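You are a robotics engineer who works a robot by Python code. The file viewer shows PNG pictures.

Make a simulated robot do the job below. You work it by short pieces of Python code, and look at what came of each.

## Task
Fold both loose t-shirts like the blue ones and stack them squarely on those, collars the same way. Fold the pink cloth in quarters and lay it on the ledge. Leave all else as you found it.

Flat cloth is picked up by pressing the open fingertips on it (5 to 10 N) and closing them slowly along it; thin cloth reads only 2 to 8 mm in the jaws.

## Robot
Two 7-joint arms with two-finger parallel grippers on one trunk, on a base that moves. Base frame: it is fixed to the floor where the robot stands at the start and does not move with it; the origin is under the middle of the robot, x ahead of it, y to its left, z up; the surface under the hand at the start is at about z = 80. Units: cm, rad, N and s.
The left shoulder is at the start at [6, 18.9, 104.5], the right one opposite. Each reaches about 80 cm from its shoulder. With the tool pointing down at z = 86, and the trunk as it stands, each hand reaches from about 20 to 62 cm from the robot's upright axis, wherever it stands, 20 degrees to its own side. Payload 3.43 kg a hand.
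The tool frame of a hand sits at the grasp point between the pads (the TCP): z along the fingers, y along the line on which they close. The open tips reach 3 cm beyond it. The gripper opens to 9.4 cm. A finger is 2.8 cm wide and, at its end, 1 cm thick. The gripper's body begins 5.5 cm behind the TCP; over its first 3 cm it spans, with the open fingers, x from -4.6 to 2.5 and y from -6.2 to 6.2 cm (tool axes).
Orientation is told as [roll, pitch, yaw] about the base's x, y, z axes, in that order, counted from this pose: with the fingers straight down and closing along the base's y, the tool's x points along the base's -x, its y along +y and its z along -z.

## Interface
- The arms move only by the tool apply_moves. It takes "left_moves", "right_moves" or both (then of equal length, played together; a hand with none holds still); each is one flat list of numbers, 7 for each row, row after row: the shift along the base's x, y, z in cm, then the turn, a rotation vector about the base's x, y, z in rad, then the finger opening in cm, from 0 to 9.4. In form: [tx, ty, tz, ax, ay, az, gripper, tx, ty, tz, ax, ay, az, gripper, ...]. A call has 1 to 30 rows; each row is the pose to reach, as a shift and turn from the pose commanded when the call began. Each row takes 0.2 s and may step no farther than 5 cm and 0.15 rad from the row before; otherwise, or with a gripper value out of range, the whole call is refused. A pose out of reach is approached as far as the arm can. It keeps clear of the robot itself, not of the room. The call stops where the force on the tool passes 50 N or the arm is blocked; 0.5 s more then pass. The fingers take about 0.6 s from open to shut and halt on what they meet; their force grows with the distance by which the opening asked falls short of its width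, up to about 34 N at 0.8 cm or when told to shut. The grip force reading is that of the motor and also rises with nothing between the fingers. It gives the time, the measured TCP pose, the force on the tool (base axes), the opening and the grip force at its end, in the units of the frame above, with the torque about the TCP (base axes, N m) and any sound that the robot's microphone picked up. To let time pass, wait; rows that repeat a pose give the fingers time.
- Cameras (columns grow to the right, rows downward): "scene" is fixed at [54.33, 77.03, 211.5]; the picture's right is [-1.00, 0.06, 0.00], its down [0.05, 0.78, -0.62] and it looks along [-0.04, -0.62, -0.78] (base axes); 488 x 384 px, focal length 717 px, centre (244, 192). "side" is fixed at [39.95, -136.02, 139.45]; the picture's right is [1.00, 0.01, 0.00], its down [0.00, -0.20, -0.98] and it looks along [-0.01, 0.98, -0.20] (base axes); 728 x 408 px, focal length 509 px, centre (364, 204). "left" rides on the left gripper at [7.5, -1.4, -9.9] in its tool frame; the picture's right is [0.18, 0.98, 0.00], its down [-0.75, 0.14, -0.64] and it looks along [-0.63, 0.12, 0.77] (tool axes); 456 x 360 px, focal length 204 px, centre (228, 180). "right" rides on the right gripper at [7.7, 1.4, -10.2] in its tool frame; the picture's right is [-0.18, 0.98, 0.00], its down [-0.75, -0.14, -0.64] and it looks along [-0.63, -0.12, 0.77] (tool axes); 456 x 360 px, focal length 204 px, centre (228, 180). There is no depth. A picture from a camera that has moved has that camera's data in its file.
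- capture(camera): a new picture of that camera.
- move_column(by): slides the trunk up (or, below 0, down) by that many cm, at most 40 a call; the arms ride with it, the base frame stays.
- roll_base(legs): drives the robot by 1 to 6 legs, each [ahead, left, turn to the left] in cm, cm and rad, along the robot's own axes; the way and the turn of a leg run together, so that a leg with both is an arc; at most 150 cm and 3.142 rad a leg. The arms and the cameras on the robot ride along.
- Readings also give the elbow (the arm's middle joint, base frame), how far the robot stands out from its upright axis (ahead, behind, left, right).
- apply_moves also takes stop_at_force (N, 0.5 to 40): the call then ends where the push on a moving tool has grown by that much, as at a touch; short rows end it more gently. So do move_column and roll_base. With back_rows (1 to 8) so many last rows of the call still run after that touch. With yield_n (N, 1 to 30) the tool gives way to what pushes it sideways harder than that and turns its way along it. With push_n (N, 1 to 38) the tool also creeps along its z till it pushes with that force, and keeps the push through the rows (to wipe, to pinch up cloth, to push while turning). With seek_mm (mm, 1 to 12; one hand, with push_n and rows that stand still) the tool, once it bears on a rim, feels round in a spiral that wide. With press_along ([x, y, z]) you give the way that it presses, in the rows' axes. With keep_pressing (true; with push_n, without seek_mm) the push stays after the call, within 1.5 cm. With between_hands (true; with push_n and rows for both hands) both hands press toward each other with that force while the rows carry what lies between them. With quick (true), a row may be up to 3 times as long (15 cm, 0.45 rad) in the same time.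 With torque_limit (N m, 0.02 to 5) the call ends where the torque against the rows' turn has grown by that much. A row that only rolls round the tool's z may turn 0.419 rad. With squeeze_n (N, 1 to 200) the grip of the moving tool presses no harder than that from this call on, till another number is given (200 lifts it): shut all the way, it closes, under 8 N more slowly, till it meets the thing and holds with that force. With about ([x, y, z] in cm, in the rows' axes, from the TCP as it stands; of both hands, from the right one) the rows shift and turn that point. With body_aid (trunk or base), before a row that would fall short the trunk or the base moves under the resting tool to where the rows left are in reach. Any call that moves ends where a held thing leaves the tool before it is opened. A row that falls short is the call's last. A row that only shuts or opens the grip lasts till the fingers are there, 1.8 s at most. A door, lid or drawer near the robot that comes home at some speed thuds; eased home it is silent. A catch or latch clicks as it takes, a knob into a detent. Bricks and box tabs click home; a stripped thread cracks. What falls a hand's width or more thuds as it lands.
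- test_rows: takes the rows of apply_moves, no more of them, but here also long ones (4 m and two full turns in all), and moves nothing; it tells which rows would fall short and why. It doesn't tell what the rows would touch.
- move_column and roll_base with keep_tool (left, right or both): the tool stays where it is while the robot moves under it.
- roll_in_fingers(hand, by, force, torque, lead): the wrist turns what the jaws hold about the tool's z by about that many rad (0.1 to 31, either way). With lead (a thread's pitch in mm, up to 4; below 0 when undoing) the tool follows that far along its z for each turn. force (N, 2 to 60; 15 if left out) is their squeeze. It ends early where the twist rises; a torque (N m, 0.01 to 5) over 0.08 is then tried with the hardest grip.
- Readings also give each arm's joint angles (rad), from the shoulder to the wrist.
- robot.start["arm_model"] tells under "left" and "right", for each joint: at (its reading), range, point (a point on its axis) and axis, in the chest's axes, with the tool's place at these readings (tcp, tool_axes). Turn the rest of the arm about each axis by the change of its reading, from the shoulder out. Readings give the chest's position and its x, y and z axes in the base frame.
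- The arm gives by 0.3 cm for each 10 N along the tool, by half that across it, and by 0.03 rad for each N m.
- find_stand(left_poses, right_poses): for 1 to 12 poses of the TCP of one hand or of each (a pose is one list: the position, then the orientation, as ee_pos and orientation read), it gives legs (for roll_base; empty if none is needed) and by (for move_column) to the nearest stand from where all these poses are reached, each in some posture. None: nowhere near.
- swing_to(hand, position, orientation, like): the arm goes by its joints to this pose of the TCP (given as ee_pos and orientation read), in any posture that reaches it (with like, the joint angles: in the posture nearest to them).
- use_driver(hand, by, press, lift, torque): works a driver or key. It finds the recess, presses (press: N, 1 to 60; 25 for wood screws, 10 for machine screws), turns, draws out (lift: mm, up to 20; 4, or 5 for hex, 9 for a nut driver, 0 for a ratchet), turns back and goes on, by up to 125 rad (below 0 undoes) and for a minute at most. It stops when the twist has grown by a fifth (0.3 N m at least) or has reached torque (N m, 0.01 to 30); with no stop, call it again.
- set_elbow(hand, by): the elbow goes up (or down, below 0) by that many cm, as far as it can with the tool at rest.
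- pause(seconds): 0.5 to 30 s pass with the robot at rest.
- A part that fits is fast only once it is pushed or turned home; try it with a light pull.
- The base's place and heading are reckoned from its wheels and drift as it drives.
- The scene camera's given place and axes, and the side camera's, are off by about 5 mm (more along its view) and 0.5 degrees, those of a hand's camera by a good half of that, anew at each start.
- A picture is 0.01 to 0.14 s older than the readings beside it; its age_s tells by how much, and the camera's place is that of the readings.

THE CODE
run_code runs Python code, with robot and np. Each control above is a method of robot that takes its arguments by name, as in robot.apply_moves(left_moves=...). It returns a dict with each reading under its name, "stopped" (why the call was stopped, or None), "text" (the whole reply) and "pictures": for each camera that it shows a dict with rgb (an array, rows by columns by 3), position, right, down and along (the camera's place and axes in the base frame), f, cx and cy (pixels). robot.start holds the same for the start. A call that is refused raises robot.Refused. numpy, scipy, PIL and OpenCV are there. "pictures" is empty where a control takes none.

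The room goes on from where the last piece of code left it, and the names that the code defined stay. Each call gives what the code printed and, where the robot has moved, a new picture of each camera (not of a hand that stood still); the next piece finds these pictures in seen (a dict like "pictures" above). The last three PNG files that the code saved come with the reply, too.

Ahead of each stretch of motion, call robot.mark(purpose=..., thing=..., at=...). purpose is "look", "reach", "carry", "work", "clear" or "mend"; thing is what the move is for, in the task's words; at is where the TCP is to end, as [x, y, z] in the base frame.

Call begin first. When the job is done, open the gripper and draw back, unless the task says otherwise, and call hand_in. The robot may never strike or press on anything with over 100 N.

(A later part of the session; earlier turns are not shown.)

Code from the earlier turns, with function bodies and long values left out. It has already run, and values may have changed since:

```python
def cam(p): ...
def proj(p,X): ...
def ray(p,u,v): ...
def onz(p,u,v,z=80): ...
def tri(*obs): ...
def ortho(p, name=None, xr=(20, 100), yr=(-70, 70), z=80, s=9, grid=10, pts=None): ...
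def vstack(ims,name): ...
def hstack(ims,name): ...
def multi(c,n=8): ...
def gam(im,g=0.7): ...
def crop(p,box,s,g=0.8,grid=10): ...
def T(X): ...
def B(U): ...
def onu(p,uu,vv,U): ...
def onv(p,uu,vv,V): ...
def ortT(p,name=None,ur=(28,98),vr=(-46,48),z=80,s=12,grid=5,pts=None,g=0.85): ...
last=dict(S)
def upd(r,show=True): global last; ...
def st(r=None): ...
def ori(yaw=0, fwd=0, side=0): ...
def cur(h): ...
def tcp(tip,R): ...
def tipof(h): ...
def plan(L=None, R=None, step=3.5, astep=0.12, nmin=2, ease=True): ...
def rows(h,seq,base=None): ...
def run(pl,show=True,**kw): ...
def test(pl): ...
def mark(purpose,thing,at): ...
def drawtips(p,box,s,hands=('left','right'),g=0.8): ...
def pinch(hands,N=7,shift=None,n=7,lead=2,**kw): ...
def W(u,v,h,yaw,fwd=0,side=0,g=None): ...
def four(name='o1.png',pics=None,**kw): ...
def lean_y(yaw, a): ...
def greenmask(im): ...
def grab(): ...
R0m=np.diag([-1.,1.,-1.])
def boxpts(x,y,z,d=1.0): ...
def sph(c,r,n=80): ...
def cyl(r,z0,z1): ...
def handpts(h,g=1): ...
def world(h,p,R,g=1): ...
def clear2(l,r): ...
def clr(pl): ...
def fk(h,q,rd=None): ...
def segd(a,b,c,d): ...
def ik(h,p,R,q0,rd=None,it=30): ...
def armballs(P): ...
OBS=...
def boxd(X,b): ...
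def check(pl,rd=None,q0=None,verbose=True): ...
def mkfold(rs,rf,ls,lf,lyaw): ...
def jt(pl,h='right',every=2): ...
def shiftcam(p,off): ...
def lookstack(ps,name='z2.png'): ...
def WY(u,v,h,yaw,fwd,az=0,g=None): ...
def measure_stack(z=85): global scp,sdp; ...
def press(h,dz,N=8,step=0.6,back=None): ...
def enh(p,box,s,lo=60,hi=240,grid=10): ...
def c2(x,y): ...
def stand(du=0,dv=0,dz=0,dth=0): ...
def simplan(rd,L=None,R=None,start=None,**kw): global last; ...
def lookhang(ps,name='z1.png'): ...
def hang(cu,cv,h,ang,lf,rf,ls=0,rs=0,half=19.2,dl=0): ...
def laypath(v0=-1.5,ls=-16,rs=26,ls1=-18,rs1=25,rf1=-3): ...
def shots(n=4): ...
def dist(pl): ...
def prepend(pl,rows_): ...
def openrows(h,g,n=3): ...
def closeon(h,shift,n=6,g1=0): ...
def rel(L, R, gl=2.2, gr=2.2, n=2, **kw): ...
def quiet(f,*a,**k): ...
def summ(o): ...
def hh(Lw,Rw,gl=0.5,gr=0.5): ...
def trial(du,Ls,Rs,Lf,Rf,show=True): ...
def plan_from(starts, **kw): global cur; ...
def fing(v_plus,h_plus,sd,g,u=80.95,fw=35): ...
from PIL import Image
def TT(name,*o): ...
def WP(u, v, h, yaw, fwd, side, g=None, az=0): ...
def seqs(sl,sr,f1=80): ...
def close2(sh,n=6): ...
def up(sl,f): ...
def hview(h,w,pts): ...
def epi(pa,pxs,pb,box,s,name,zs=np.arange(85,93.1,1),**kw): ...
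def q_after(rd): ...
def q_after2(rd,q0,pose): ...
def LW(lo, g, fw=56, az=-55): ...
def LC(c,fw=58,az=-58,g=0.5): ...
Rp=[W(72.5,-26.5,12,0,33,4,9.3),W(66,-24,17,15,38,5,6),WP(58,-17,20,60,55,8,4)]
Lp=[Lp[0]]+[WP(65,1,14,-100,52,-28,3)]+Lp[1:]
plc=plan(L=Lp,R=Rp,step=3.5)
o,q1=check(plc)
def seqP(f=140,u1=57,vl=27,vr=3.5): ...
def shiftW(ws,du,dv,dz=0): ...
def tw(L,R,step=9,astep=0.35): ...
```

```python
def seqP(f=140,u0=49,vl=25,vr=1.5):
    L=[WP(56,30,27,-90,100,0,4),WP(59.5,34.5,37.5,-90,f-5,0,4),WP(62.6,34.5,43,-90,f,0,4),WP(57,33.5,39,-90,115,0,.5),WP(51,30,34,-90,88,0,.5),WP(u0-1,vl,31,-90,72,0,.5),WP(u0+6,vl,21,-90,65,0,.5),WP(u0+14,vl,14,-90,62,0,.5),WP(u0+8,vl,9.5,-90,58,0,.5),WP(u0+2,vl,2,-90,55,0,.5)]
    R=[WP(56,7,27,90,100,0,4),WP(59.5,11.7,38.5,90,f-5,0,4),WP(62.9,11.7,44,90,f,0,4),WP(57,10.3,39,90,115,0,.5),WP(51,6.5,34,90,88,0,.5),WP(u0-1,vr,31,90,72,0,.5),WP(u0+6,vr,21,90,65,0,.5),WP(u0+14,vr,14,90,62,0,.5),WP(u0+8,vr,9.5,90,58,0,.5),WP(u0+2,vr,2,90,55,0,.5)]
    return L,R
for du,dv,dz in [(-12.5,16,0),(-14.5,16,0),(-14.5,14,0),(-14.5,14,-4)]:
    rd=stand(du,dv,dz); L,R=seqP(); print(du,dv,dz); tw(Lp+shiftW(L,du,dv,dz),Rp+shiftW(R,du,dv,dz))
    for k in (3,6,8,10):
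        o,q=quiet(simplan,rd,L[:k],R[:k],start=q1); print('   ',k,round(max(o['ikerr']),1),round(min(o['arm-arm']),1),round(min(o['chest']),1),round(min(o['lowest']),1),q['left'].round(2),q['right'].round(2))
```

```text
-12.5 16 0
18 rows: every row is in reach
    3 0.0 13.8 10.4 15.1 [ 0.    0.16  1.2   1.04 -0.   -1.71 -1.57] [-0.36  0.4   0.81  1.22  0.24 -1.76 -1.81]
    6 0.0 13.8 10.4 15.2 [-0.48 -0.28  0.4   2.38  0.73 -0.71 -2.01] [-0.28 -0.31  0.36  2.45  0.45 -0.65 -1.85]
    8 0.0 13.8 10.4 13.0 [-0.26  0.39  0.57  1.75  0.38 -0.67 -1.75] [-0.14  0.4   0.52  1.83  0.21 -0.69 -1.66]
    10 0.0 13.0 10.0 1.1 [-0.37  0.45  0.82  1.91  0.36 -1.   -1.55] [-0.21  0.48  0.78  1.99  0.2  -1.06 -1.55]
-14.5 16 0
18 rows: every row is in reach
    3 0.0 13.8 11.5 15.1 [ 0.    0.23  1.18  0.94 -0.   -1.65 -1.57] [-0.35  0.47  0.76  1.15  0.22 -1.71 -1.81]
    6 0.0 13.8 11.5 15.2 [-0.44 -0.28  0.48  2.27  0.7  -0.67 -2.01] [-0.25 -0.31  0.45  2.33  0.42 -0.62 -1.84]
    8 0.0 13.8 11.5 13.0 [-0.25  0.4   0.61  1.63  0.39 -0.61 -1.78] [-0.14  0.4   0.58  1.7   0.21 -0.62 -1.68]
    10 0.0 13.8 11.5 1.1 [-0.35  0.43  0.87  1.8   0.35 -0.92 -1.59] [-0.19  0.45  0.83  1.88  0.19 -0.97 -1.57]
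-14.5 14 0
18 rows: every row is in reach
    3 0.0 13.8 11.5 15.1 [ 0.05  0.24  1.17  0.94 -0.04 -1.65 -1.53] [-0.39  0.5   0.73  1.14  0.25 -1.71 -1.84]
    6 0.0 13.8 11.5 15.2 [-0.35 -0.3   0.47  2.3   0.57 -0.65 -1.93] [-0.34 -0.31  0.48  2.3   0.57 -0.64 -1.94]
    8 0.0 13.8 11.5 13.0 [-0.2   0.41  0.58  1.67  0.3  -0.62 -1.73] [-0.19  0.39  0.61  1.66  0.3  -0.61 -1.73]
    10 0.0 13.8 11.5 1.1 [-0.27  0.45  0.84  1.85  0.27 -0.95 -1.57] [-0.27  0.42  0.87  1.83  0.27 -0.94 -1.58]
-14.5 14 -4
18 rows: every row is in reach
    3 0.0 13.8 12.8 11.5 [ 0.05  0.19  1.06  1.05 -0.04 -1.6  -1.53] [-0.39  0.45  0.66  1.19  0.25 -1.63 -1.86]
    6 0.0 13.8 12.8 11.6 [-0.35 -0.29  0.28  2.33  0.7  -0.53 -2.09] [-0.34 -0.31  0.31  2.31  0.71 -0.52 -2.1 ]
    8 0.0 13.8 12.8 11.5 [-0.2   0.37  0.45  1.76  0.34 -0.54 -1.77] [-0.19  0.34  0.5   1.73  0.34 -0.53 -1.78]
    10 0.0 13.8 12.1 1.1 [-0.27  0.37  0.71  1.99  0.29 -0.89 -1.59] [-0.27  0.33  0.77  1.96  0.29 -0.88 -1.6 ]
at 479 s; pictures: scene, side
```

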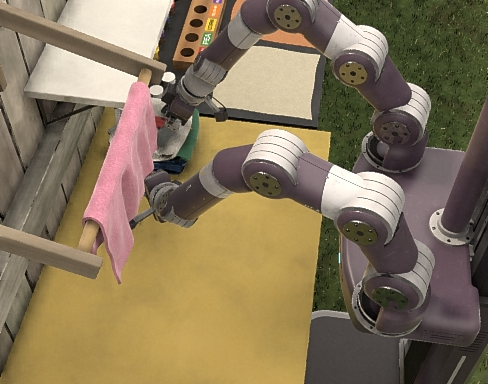

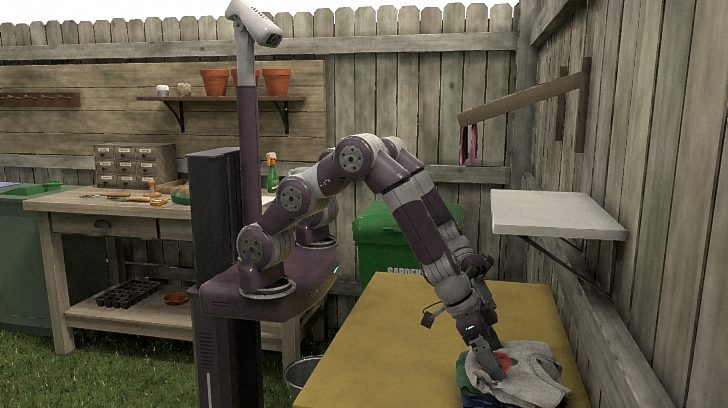

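```python
mark('clear','grey t-shirt',plc['right'][-1][0]); r=run(plc)
mark('reach','pink cloth',cur('right')[0]+[-13.5,15,0])
r=upd(robot.roll_base(legs=[[-9,6,0],[-4.5,9,0]])); print(T(np.array(last['chest position'])),np.round(last['chest axes'][0],3),tipof('left'),tipof('right'))
P=shots(16)
hstack([enh(P['side'],(440,310,590,408),6,lo=5,hi=160),enh(P['scene'],(85,80,220,200),5,lo=10,hi=220)],'o1.png')
```

```text
t 483.0 stopped: None
  l T [59.64  7.04 97.71] dir [ 0.77 -0.34 -0.54] y [ 0.57 -0.    0.82] F [-0.11 -0.43 -0.5 ] gap 4.1 0.1 elb [ 31.39  16.29 133.11]
  r T [ 55.56 -17.4  101.63] dir [ 0.81  0.13 -0.57] y [-0.55  0.5  -0.67] F [0.62 0.44 0.2 ] gap 3.98 0.1 elb [ 24.03 -19.62 136.31]
t 485.4 stopped: None
  l T [45.84 22.29 97.74] dir [ 0.77 -0.34 -0.54] y [ 0.58 -0.    0.82] F [ 0.05 -0.71 -1.  ] gap 4.1 0.1 elb [ 17.55  31.36 133.11]
  r T [ 41.82  -2.18 101.69] dir [ 0.81  0.13 -0.57] y [-0.55  0.5  -0.67] F [0.46 0.71 0.  ] gap 3.98 0.0 elb [ 10.29  -4.57 136.19]
[  0.67  14.52 107.41] [ 0.98 -0.2  -0.  ] [48.15 21.27 96.12] [44.26 -1.78 99.98]
at 485 s; pictures: scene, right, left, side, o1.png
```

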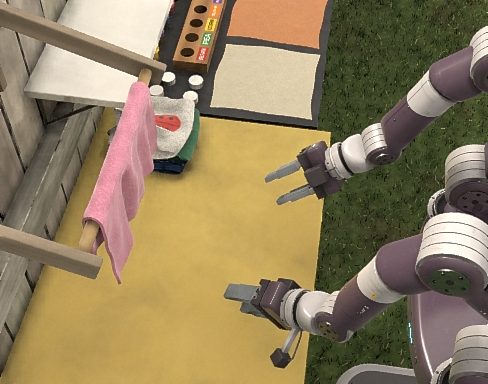

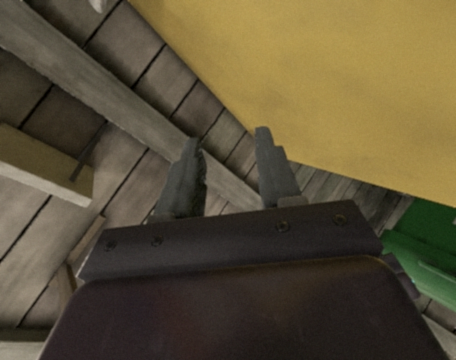

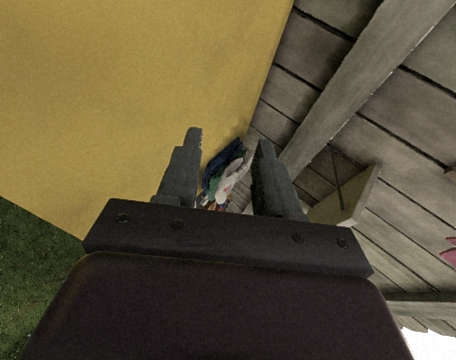

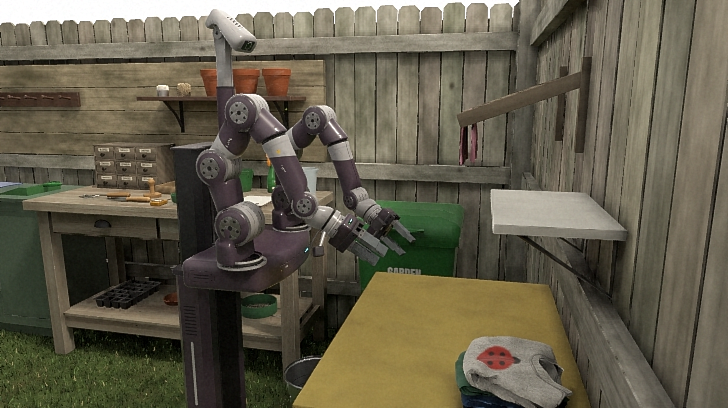

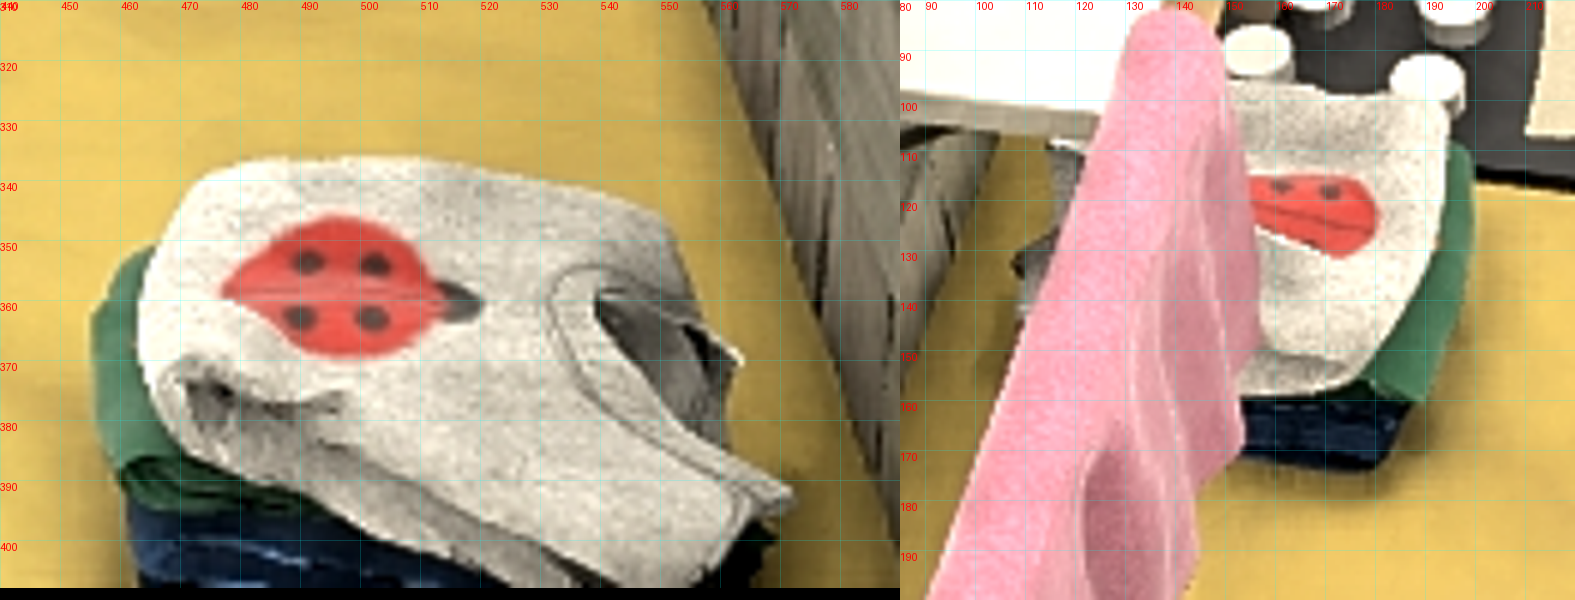

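```python
L=[WP(53,29,26,-90,98,-8,4),WP(58.8,34.6,37,-90,138,0,4)]
R=[WP(52,6,28,82,98,4,4),WP(59.0,11.5,38,90,138,0,4)]
pl=plan(L=L,R=R,step=4,astep=0.13); t=test(pl); o,q=check(pl); print(q['left'].round(2),q['right'].round(2))
if 'every row is in reach' in t['text']:
    mark('reach','pink cloth',pl['right'][-1][0]); r=run(pl)
    P=shots(12)
    hstack([enh(P['side'],(420,110,500,220),7,lo=5,hi=200),enh(P['scene'],(70,110,230,330),3.5,lo=10,hi=255,grid=20)],'o1.png')
    Image.fromarray(P['left']['rgb'].astype(np.uint8)).resize((912,720),Image.LANCZOS).save('o2.png')
    Image.fromarray(P['right']['rgb'].astype(np.uint8)).resize((912,720),Image.LANCZOS).save('o3.png')
```

```text
14 rows: every row is in reach
{'arm-arm': (14.1, 13), 'hand-hand': (13.5, 13), 'ikerr': (0.0, 1), 'lowest': (13.9, 0), 'chest': (9.2, 5), 'ledge': (16.2, 13), 'rail': (14.9, 13), 'fence': (29.3, 13), 'brR': (13.4, 13), 'brL': (14.0, 13), 'stack': (25.6, 0)} of 14
[ 0.03  0.3   1.11  1.25 -0.02 -1.92 -1.56] [-0.4   0.43  0.92  1.25  0.28 -1.89 -1.79]
t 489.3 stopped: None
  l T [ 56.89  34.56 114.8 ] dir [ 0.67 -0.    0.74] y [-0.74  0.    0.67] F [ 0.8  -0.85 -0.6 ] gap 4.1 0.1 elb [ 27.3   34.04 122.01]
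  r T [ 57.05  11.42 115.81] dir [ 0.67 -0.    0.74] y [ 0.74 -0.   -0.67] F [ 1.3  1.1 -0.4] gap 3.98 0.0 elb [ 28.     4.84 122.4 ]
at 489 s; pictures: scene, right, left, side, o1.png, o2.png, o3.png
```

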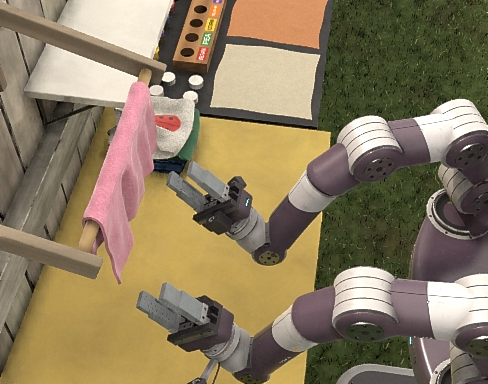

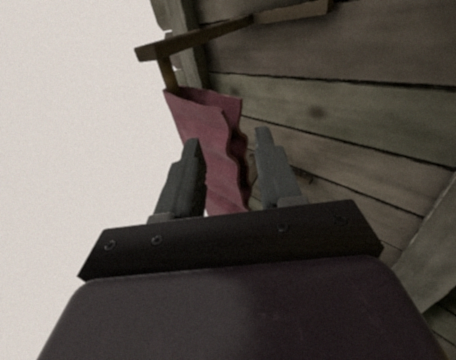

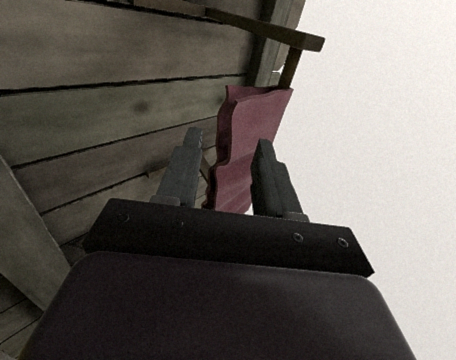

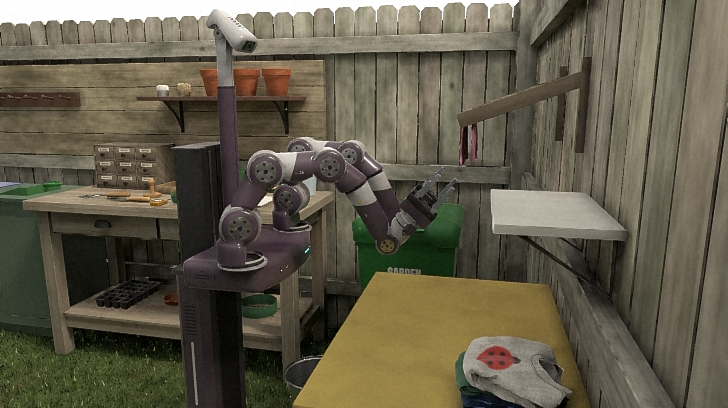

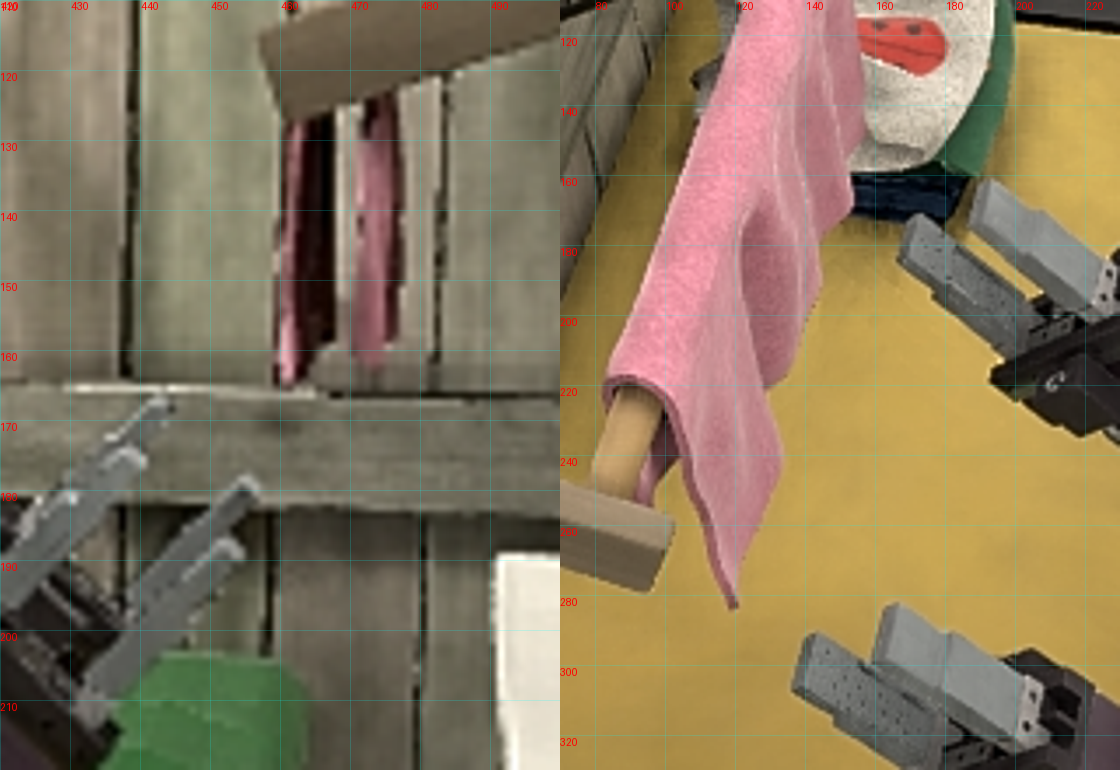

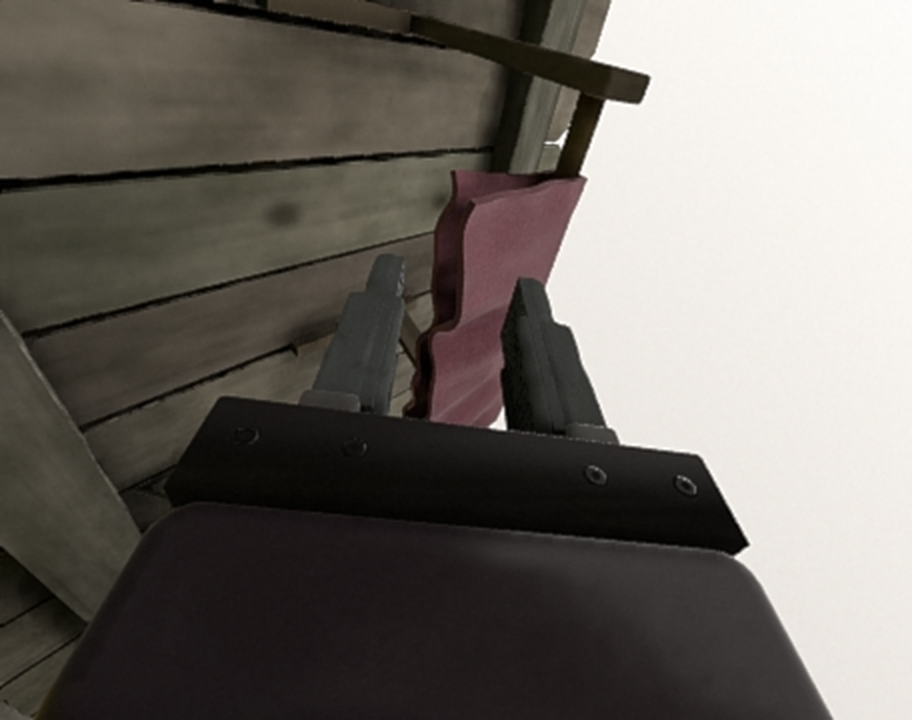

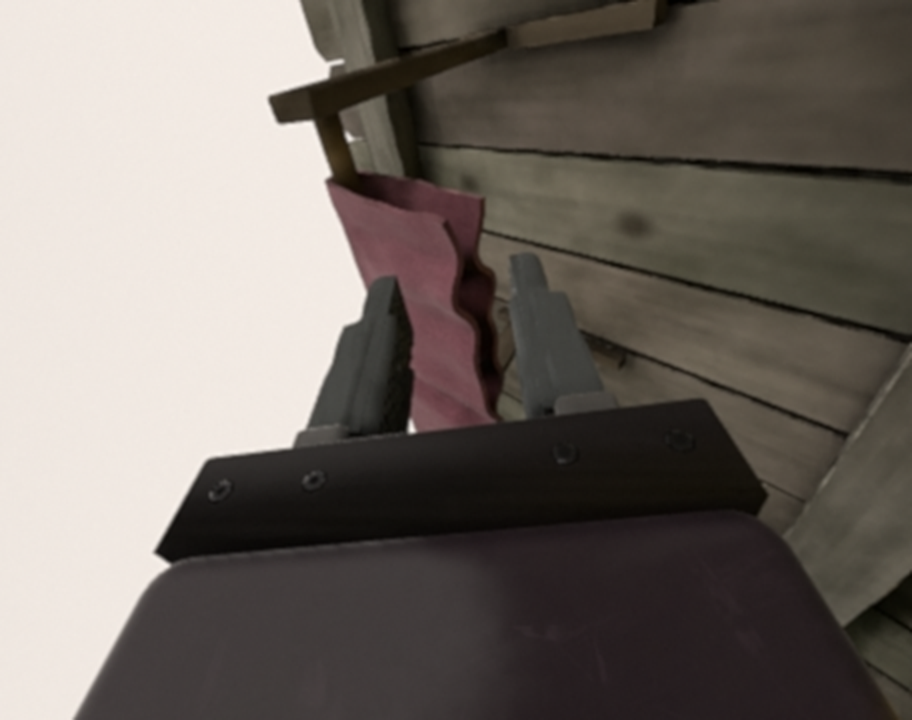

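```python
S,Sd,Rc,Lc=P['scene'],P['side'],P['right'],P['left']
hstack([enh(Lc,(200,70,300,190),7,lo=5,hi=140),enh(Rc,(155,70,260,190),7,lo=5,hi=140)],'o1.png')
TT('+v front',(Lc,236,101.5),(S,119.5,284)); TT('+v front',(Lc,236,101.5),(S,119.5,284),(Sd,462,159))
TT('+v back',(Lc,227,86),(Sd,476,159)); TT('+v back',(Lc,227,86),(Sd,472,159))
TT('-v front',(Rc,222.5,110.5),(S,156,148)); TT('-v front',(Rc,222.5,110.5),(Sd,461,165)); 
TT('-v back',(Rc,241.5,99),(Sd,473,162))
TT('rail +v edge',(Lc,292,89),(S,91,218)); TT('rail -v edge',(Rc,164,91),(S,141,82))
for px in [(231,120),(229,140),(228,160)]: print('L',px,[T(onz(Lc,*px,z)).round(1).tolist() for z in (120.7,121.3)])
for px in [(228,125),(229,135),(227,152)]: print('R',px,[T(onz(Rc,*px,z)).round(1).tolist() for z in (121.7,122.3)])
```

```text
+v front [ 62.4  36.2 121.5] [0.17, 0.17]
+v front [ 62.5  36.1 121.2] [0.36, 0.07, 0.31]
+v back [ 65.9  36.3 122.1] [1.43, 1.43]
+v back [ 65.   36.6 121.7] [0.98, 0.98]
-v front [ 62.8  10.7 122.9] [0.08, 0.08]
-v front [ 63.1  10.7 122.6] [0.33, 0.33]
-v back [ 66.2  10.9 123.4] [0.2, 0.2]
rail +v edge [ 64.2  35.4 136.3] [0.32, 0.32]
rail -v edge [ 63.8  10.6 137.3] [0.17, 0.17]
L (231, 120) [[61.8, 34.7, 120.7], [62.2, 34.4, 121.3]]
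L (229, 140) [[61.5, 32.7, 120.7], [62.0, 32.3, 121.3]]
L (228, 160) [[61.1, 30.6, 120.7], [61.6, 30.1, 121.3]]
R (228, 125) [[62.3, 11.8, 121.7], [62.7, 12.1, 122.3]]
R (229, 135) [[62.2, 12.8, 121.7], [62.6, 13.1, 122.3]]
R (227, 152) [[61.5, 14.3, 121.7], [61.9, 14.8, 122.3]]
at 489 s; pictures: o1.png
```

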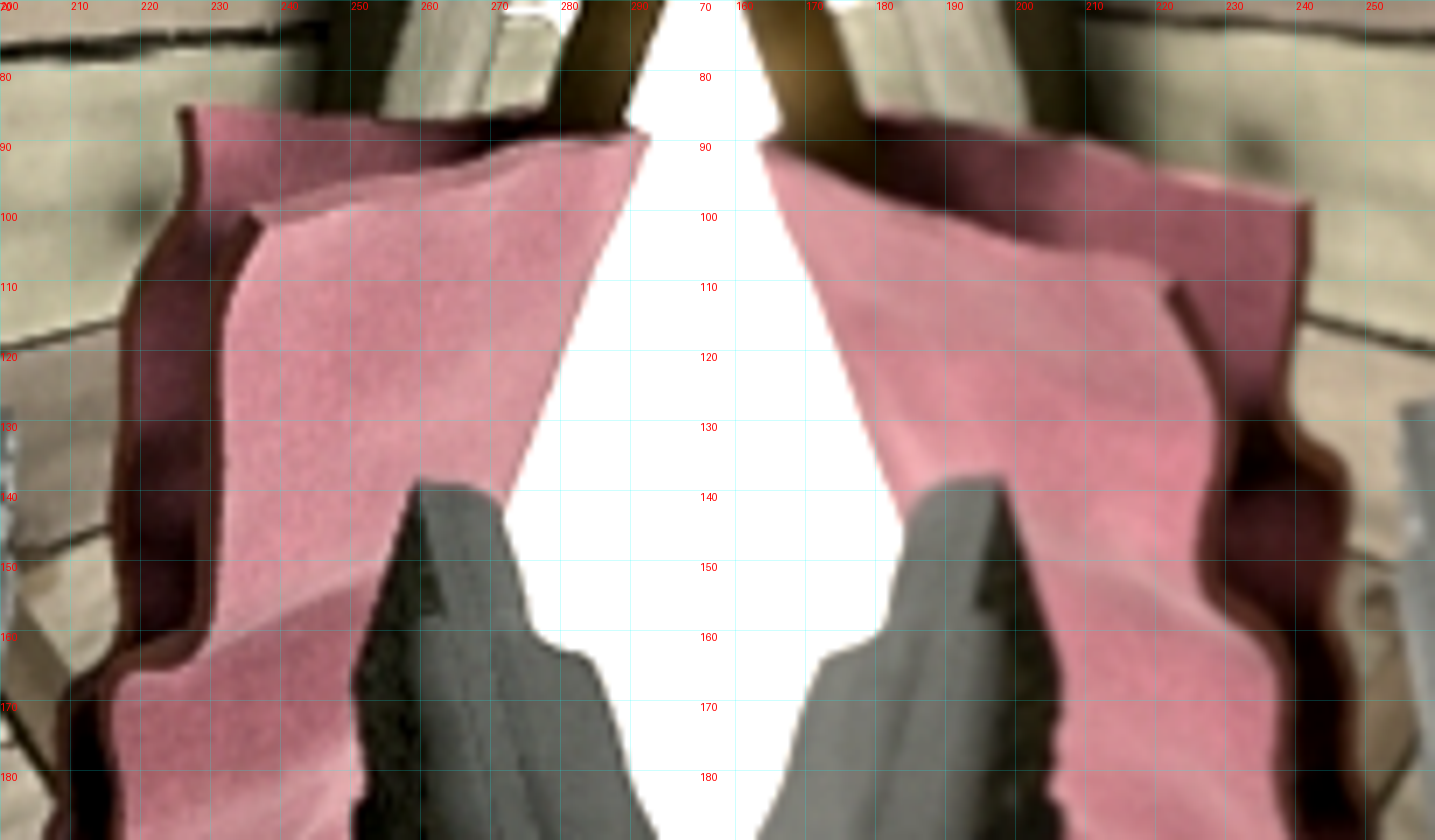

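```python
L=[WP(62.5,34.6,43.5,-90,138,0,3.8)]; R=[WP(63.1,12.3,44.8,90,138,0,3.8)]
pl=plan(L=L,R=R,step=1.6); t=test(pl); o,q=check(pl)
if 'every row is in reach' in t['text']:
    mark('reach','pink cloth',pl['right'][-1][0]); r=run(pl)
    P=shots(8)
    hstack([enh(P['left'],(170,70,300,210),6,lo=5,hi=140),enh(P['right'],(155,70,290,210),6,lo=5,hi=140)],'o1.png')
```

```text
7 rows: every row is in reach
{'arm-arm': (13.4, 6), 'hand-hand': (12.7, 6), 'ikerr': (0.0, 5), 'lowest': (15.6, 0), 'chest': (23.2, 0), 'ledge': (15.1, 6), 'rail': (7.1, 6), 'fence': (25.2, 6), 'brR': (7.1, 6), 'brL': (7.0, 6), 'stack': (27.4, 0)} of 7
t 491.3 stopped: None
  l T [ 60.47  34.59 121.36] dir [ 0.67 -0.    0.74] y [-0.74  0.    0.67] F [ 1.19 -0.77 -0.4 ] gap 3.78 0.1 elb [ 26.17  34.01 124.51]
  r T [ 61.12  12.32 122.66] dir [0.67 0.   0.74] y [ 0.74  0.   -0.67] F [ 0.85  0.8  -0.3 ] gap 3.98 0.0 elb [ 27.56   4.15 124.6 ]
at 491 s; pictures: scene, right, left, side, o1.png
```

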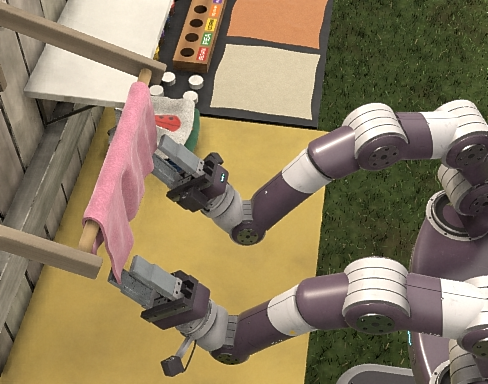

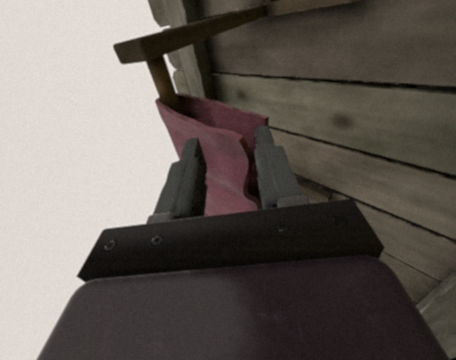

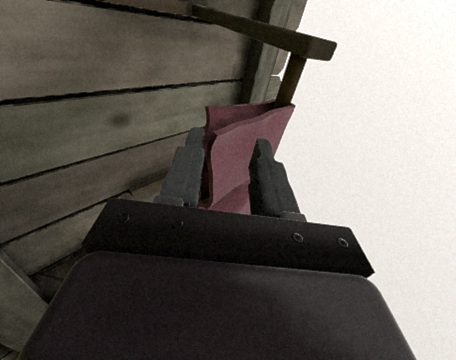

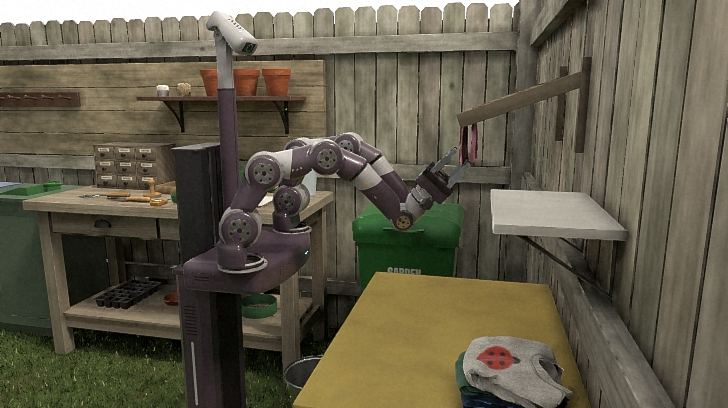

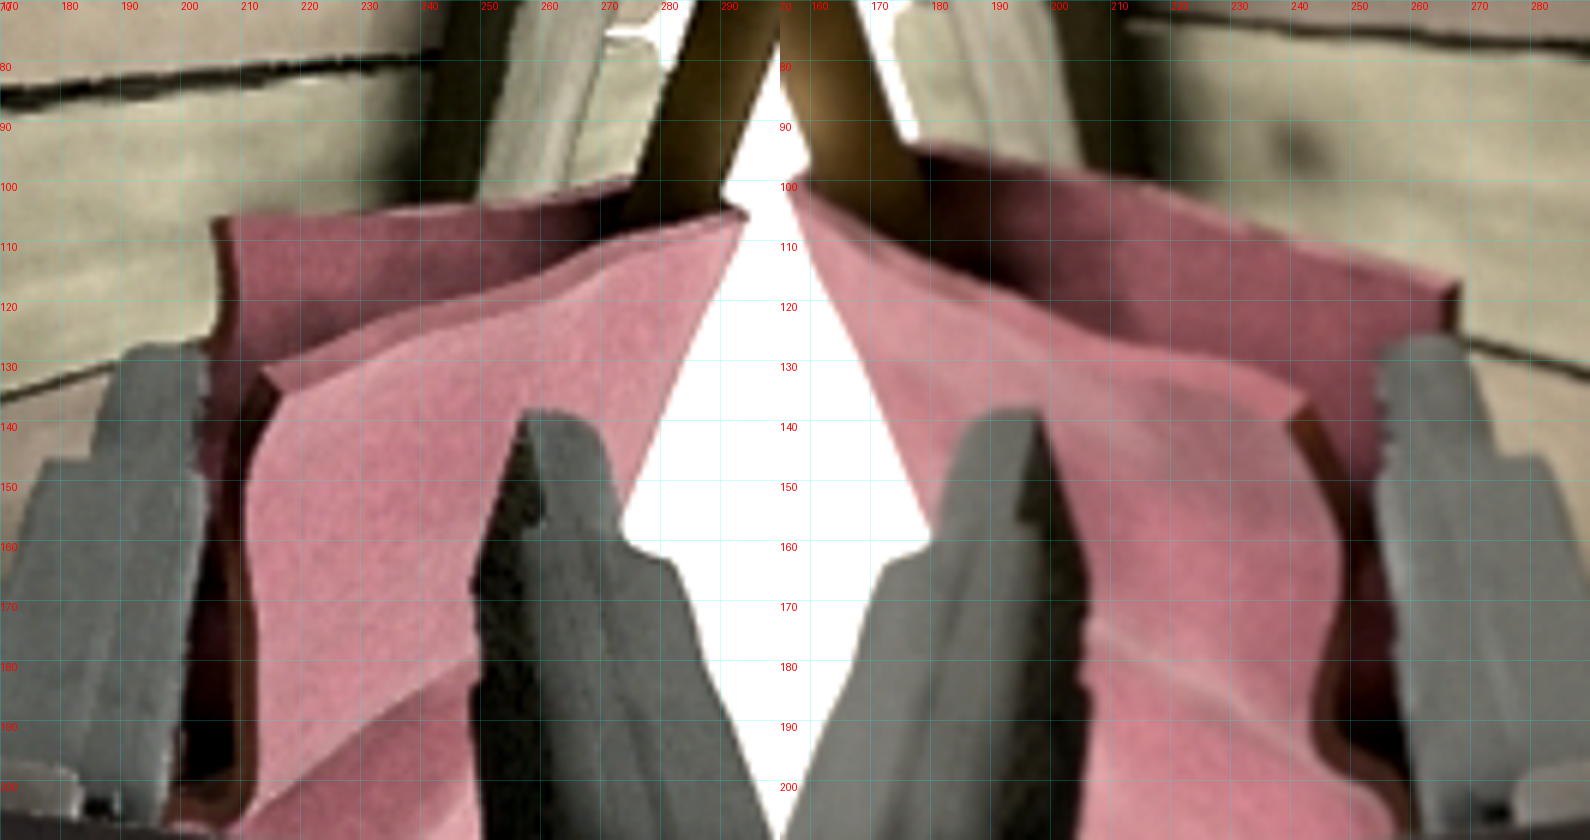

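```python
L1,R1=P['left'],P['right']
a=TT('+v front',(Lc,236,101.5),(L1,215,133)); TT('+v front',(Lc,236,101.5),(L1,215,133),(P['scene'],119.5,284))
b=TT('-v front',(Rc,222.5,110.5),(R1,241.5,138.5)); TT('-v front',(Rc,222.5,110.5),(R1,241.5,138.5),(P['scene'],156,148))
TT('+v back',(Lc,226,85.5),(L1,207,106)); TT('-v back',(Rc,241,99),(R1,267,118))
for h,x in (('left',a),('right',b)):
    p,R=cur(h); print(h,(R.inv().apply(x-p)@R0m.T).round(2))
```

```text
+v front [ 63.5  35.4 123.2] [0.01, 0.01]
+v front [ 62.3  36.3 121.6] [0.24, 0.16, 0.17]
-v front [ 63.   10.8 123. ] [0.03, 0.03]
-v front [ 62.8  10.7 122.8] [0.07, 0.05, 0.1]
+v back [ 67.7  35.3 126.3] [0.03, 0.03]
-v back [ 65.8  10.8 123.3] [0.04, 0.04]
left [ 0.79 -1.02  3.4 ]
right [1.5  1.15 1.44]
at 491 s; pictures: none, as the robot has not moved
```

```python
mark('reach','pink cloth',cur('right')[0])
r=close2({'left':[0.0,0,0.3],'right':[0.0,0,0.25]},n=4)
P=shots(8)
hstack([enh(P['left'],(170,70,300,210),6,lo=5,hi=140),enh(P['right'],(155,70,290,210),6,lo=5,hi=140)],'o1.png')
```

```text
t 497.9 stopped: None
  l T [ 60.51  34.51 121.64] dir [0.67 0.01 0.74] y [-0.74 -0.    0.67] F [ 0.91 -0.93 -0.3 ] gap 0.27 33.8 elb [ 26.23  33.81 124.6 ]
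  r T [ 61.06  12.27 122.96] dir [0.67 0.   0.74] y [ 0.74  0.   -0.67] F [ 0.94  0.4  -0.2 ] gap 0.27 34.2 elb [ 27.35   4.1  124.88]
at 498 s; pictures: scene, right, left, side, o1.png
```

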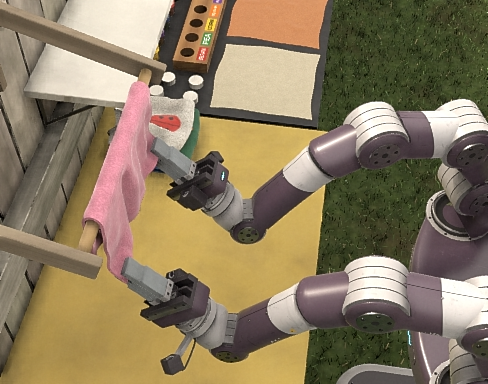

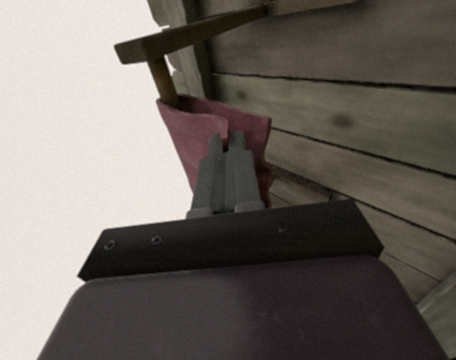

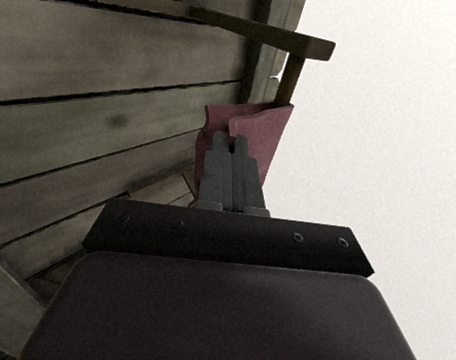

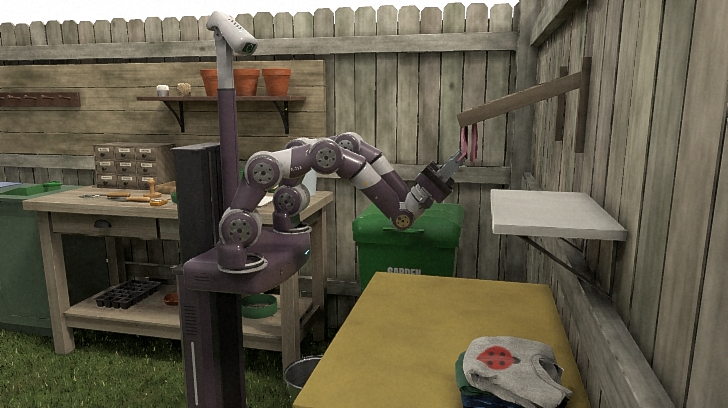

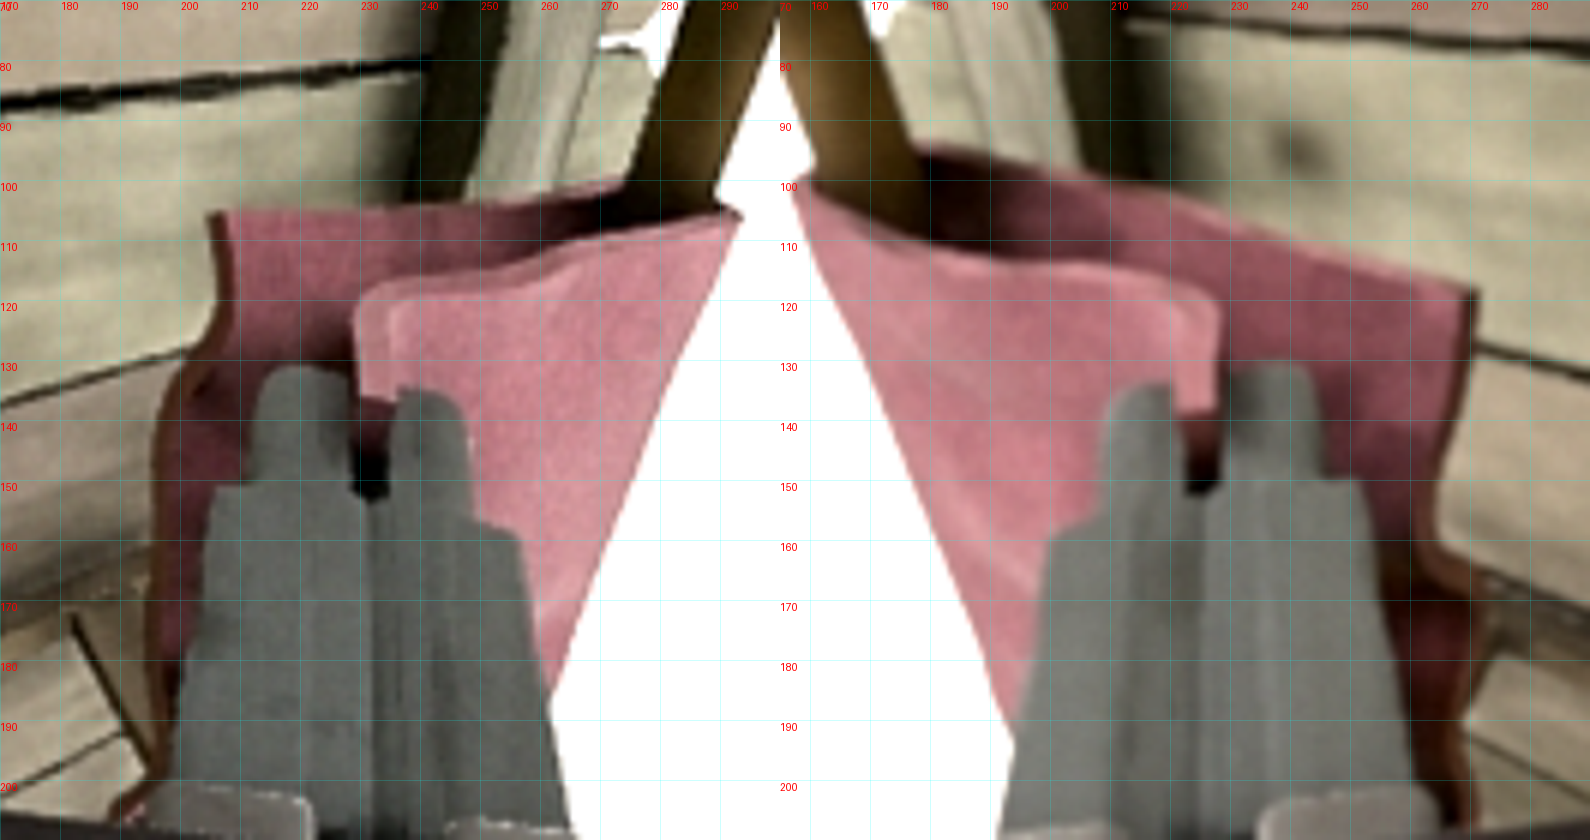

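```python
L=[WP(57.5,34.6,40,-90,117,0,0),WP(52,33.8,36,-90,93,0,0),WP(48.8,31.5,34,-90,78,0,0)]
R=[WP(57.7,11.7,40.5,90,117,0,0),WP(52,10.5,36,90,93,0,0),WP(48.8,8.0,34,90,78,0,0)]
pl=plan(L=L,R=R,step=2.0,astep=0.1); t=test(pl); o,q=check(pl); print(q['left'].round(2),q['right'].round(2))
if 'every row is in reach' in t['text']:
    mark('carry','pink cloth',pl['right'][-1][0]); r=run(pl)
    P=shots(8)
    hstack([enh(P['side'],(370,110,510,330),3.5,lo=5,hi=200,grid=20),enh(P['scene'],(70,110,300,350),3.3,lo=10,hi=255,grid=20)],'o1.png')
```

```text
12 rows: every row is in reach
{'arm-arm': (13.4, 0), 'hand-hand': (12.7, 0), 'ikerr': (0.0, 10), 'lowest': (22.1, 0), 'chest': (16.6, 7), 'ledge': (16.1, 0), 'rail': (8.2, 0), 'fence': (27.2, 0), 'brR': (8.1, 0), 'brL': (8.2, 0), 'stack': (30.6, 0)} of 12
[-0.1  -0.31  0.36  2.4   0.15 -0.68 -1.67] [-0.57 -0.31  0.53  2.19  0.85 -0.79 -2.11]
t 501.6 stopped: None
  l T [ 45.75  31.48 114.78] dir [ 0.98  0.   -0.2 ] y [0.2  0.   0.98] F [ 0.28 -0.35 -0.6 ] gap 0.27 34.2 elb [  6.17  33.41 137.99]
  r T [ 45.86   7.96 114.69] dir [ 0.98 -0.01 -0.21] y [-0.21  0.   -0.98] F [ 0.73  0.87 -0.1 ] gap 0.27 33.8 elb [  8.38  -3.34 136.6 ]
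at 506 s; pictures: scene, right, left, side, o1.png
```

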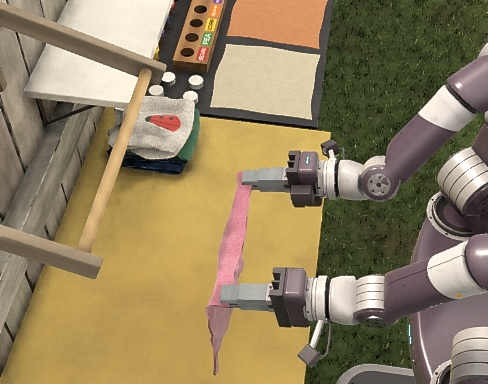

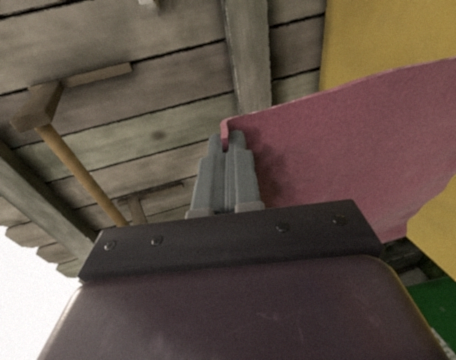

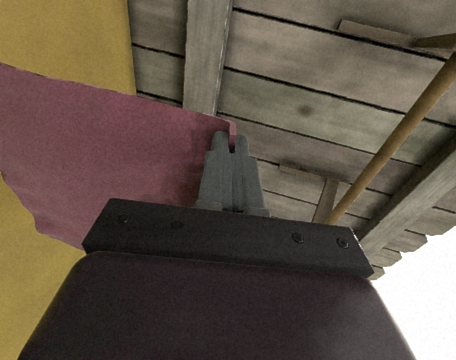

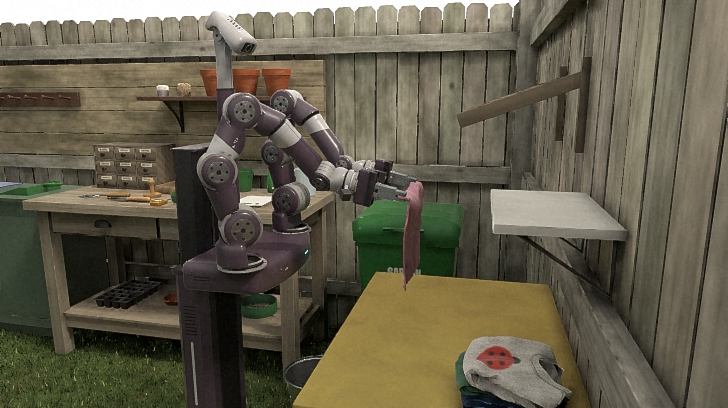

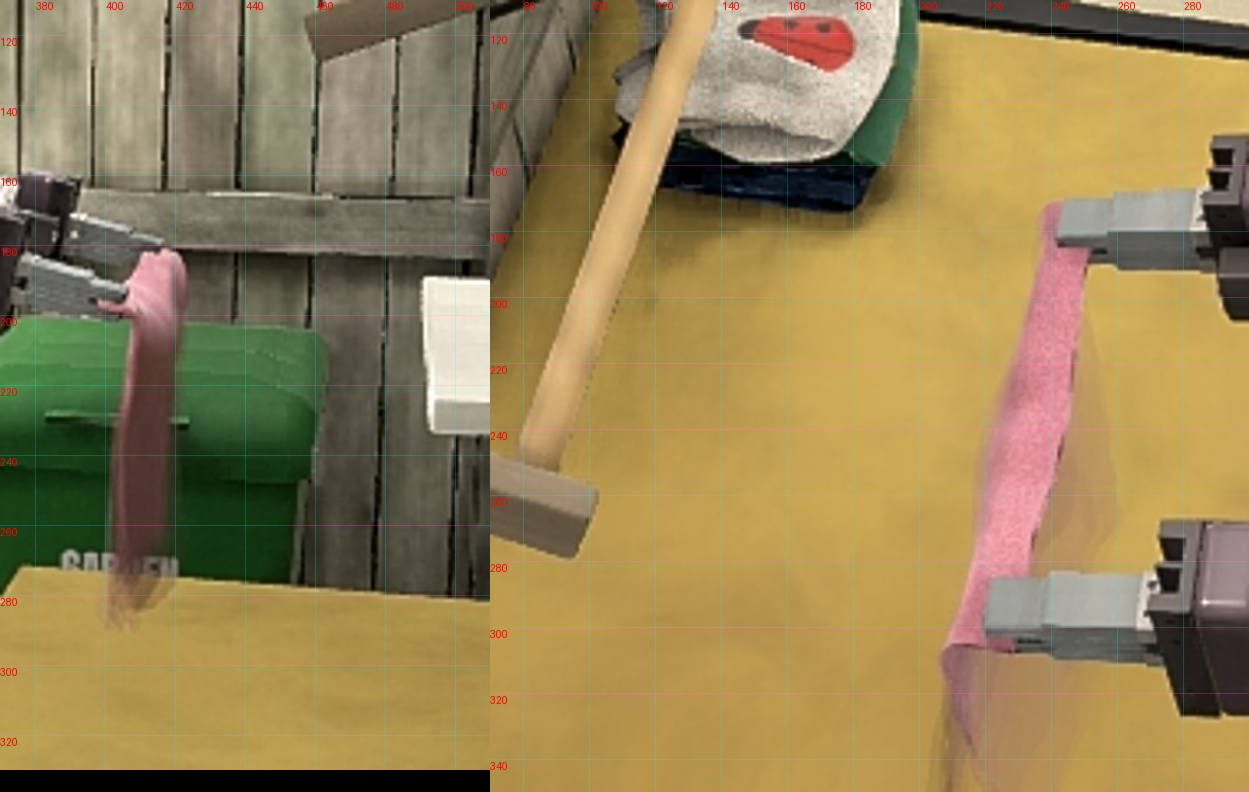

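```python
for i in range(3):
    S=robot.capture(camera='scene')['pictures']['scene']; 
    a=S['rgb'].astype(int); m=(a[...,0]-a[...,1]>45)&(a[...,2]>a[...,1]+3); m[:165]=0; ys,xs=np.nonzero(m); k=ys.argmax(); print(xs[k],ys[k])
P=shots(1); S,Sd=P['scene'],P['side']
hstack([enh(Sd,(380,170,450,310),6,lo=5,hi=200,grid=10),enh(S,(180,160,280,384),3.8,lo=10,hi=255,grid=10)],'o1.png')
a=np.asarray(Sd['rgb']).astype(int); m=(a[...,0]-a[...,1]>18)&(a[...,2]>a[...,1]-8); m[:200]=0; m[:,:385]=0; m[:,440:]=0; m[320:]=0
ys,xs=np.nonzero(m); k=ys.argmax(); print('side lowest',xs[k],ys[k],onv(Sd,xs[k]+.5,ys[k]+1,6).round(1))
a=np.asarray(S['rgb']).astype(int); m=(a[...,0]-a[...,1]>45)&(a[...,2]>a[...,1]-8); m[:165]=0; ys,xs=np.nonzero(m); k=ys.argmax(); print('scene lowest',xs[k],ys[k],[onv(S,xs[k]+.5,ys[k]+1,V).round(1) for V in (33,33.5,34)])
```

```text
222 306
226 306
221 306
side lowest 405 284 [50.  6. 90.]
scene lowest 214 368 [array([50. , 33. , 89.7]), array([49.9, 33.5, 90.8]), array([49.8, 34. , 91.9])]
at 507 s; pictures: o1.png
```

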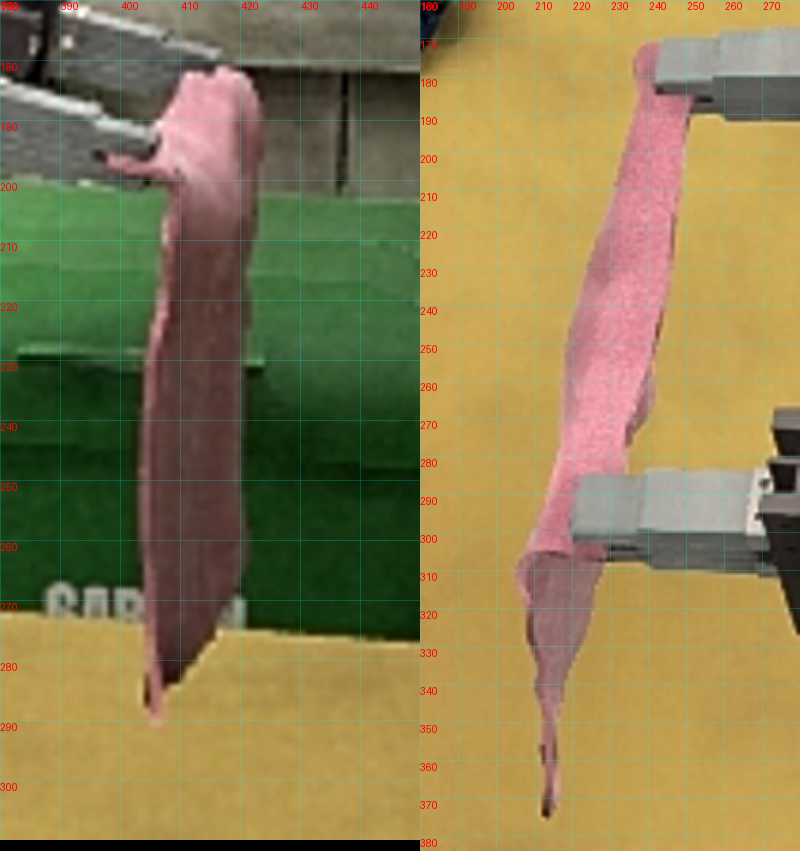

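```python
vl,vr_=26.0,2.3
def PP(u,h,f,dl=0): return WP(u,vl+dl,h,-90,f,0,0),WP(u,vr_+dl,h,90,f,0,0)
w=[PP(47.6,30.5,76,1.8),PP(47.4,26.8,74),PP(50.6,23.6,70),PP(56.8,17.8,66),PP(62.6,12.5,62)]
pl=plan(L=[a for a,b in w],R=[b for a,b in w],step=1.6,astep=0.1); t=test(pl); o,q=check(pl); print(q['left'].round(2),q['right'].round(2))
if 'every row is in reach' in t['text']:
    mark('work','pink cloth',pl['right'][-1][0]); r=run(pl)
    P=shots(6)
    four(pics=P,ur=(38,72),vr=(-8,36),z=80.3,s=11)
```

```text
20 rows: every row is in reach
{'arm-arm': (14.5, 0), 'hand-hand': (13.9, 0), 'ikerr': (0.0, 0), 'lowest': (11.5, 19), 'chest': (13.3, 6), 'ledge': (20.4, 19), 'rail': (23.6, 0), 'fence': (27.3, 19), 'brR': (21.3, 0), 'brL': (22.2, 0), 'stack': (18.3, 19)} of 20
[-0.21  0.52  0.41  1.82  0.28 -0.71 -1.69] [-0.18  0.39  0.64  1.69  0.27 -0.66 -1.7 ]
t 512.1 stopped: None
  l T [60.04 26.09 93.98] dir [ 0.88 -0.   -0.47] y [0.47 0.   0.88] F [-0.39 -0.08 -0.7 ] gap 0.27 34.4 elb [ 28.65  28.78 127.51]
  r T [60.01  2.32 94.07] dir [ 0.89  0.   -0.47] y [-0.47 -0.   -0.89] F [0.36 0.69 0.4 ] gap 0.27 34.6 elb [ 28.48  -0.26 127.43]
at 512 s; pictures: scene, right, left, side, o1.png
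```

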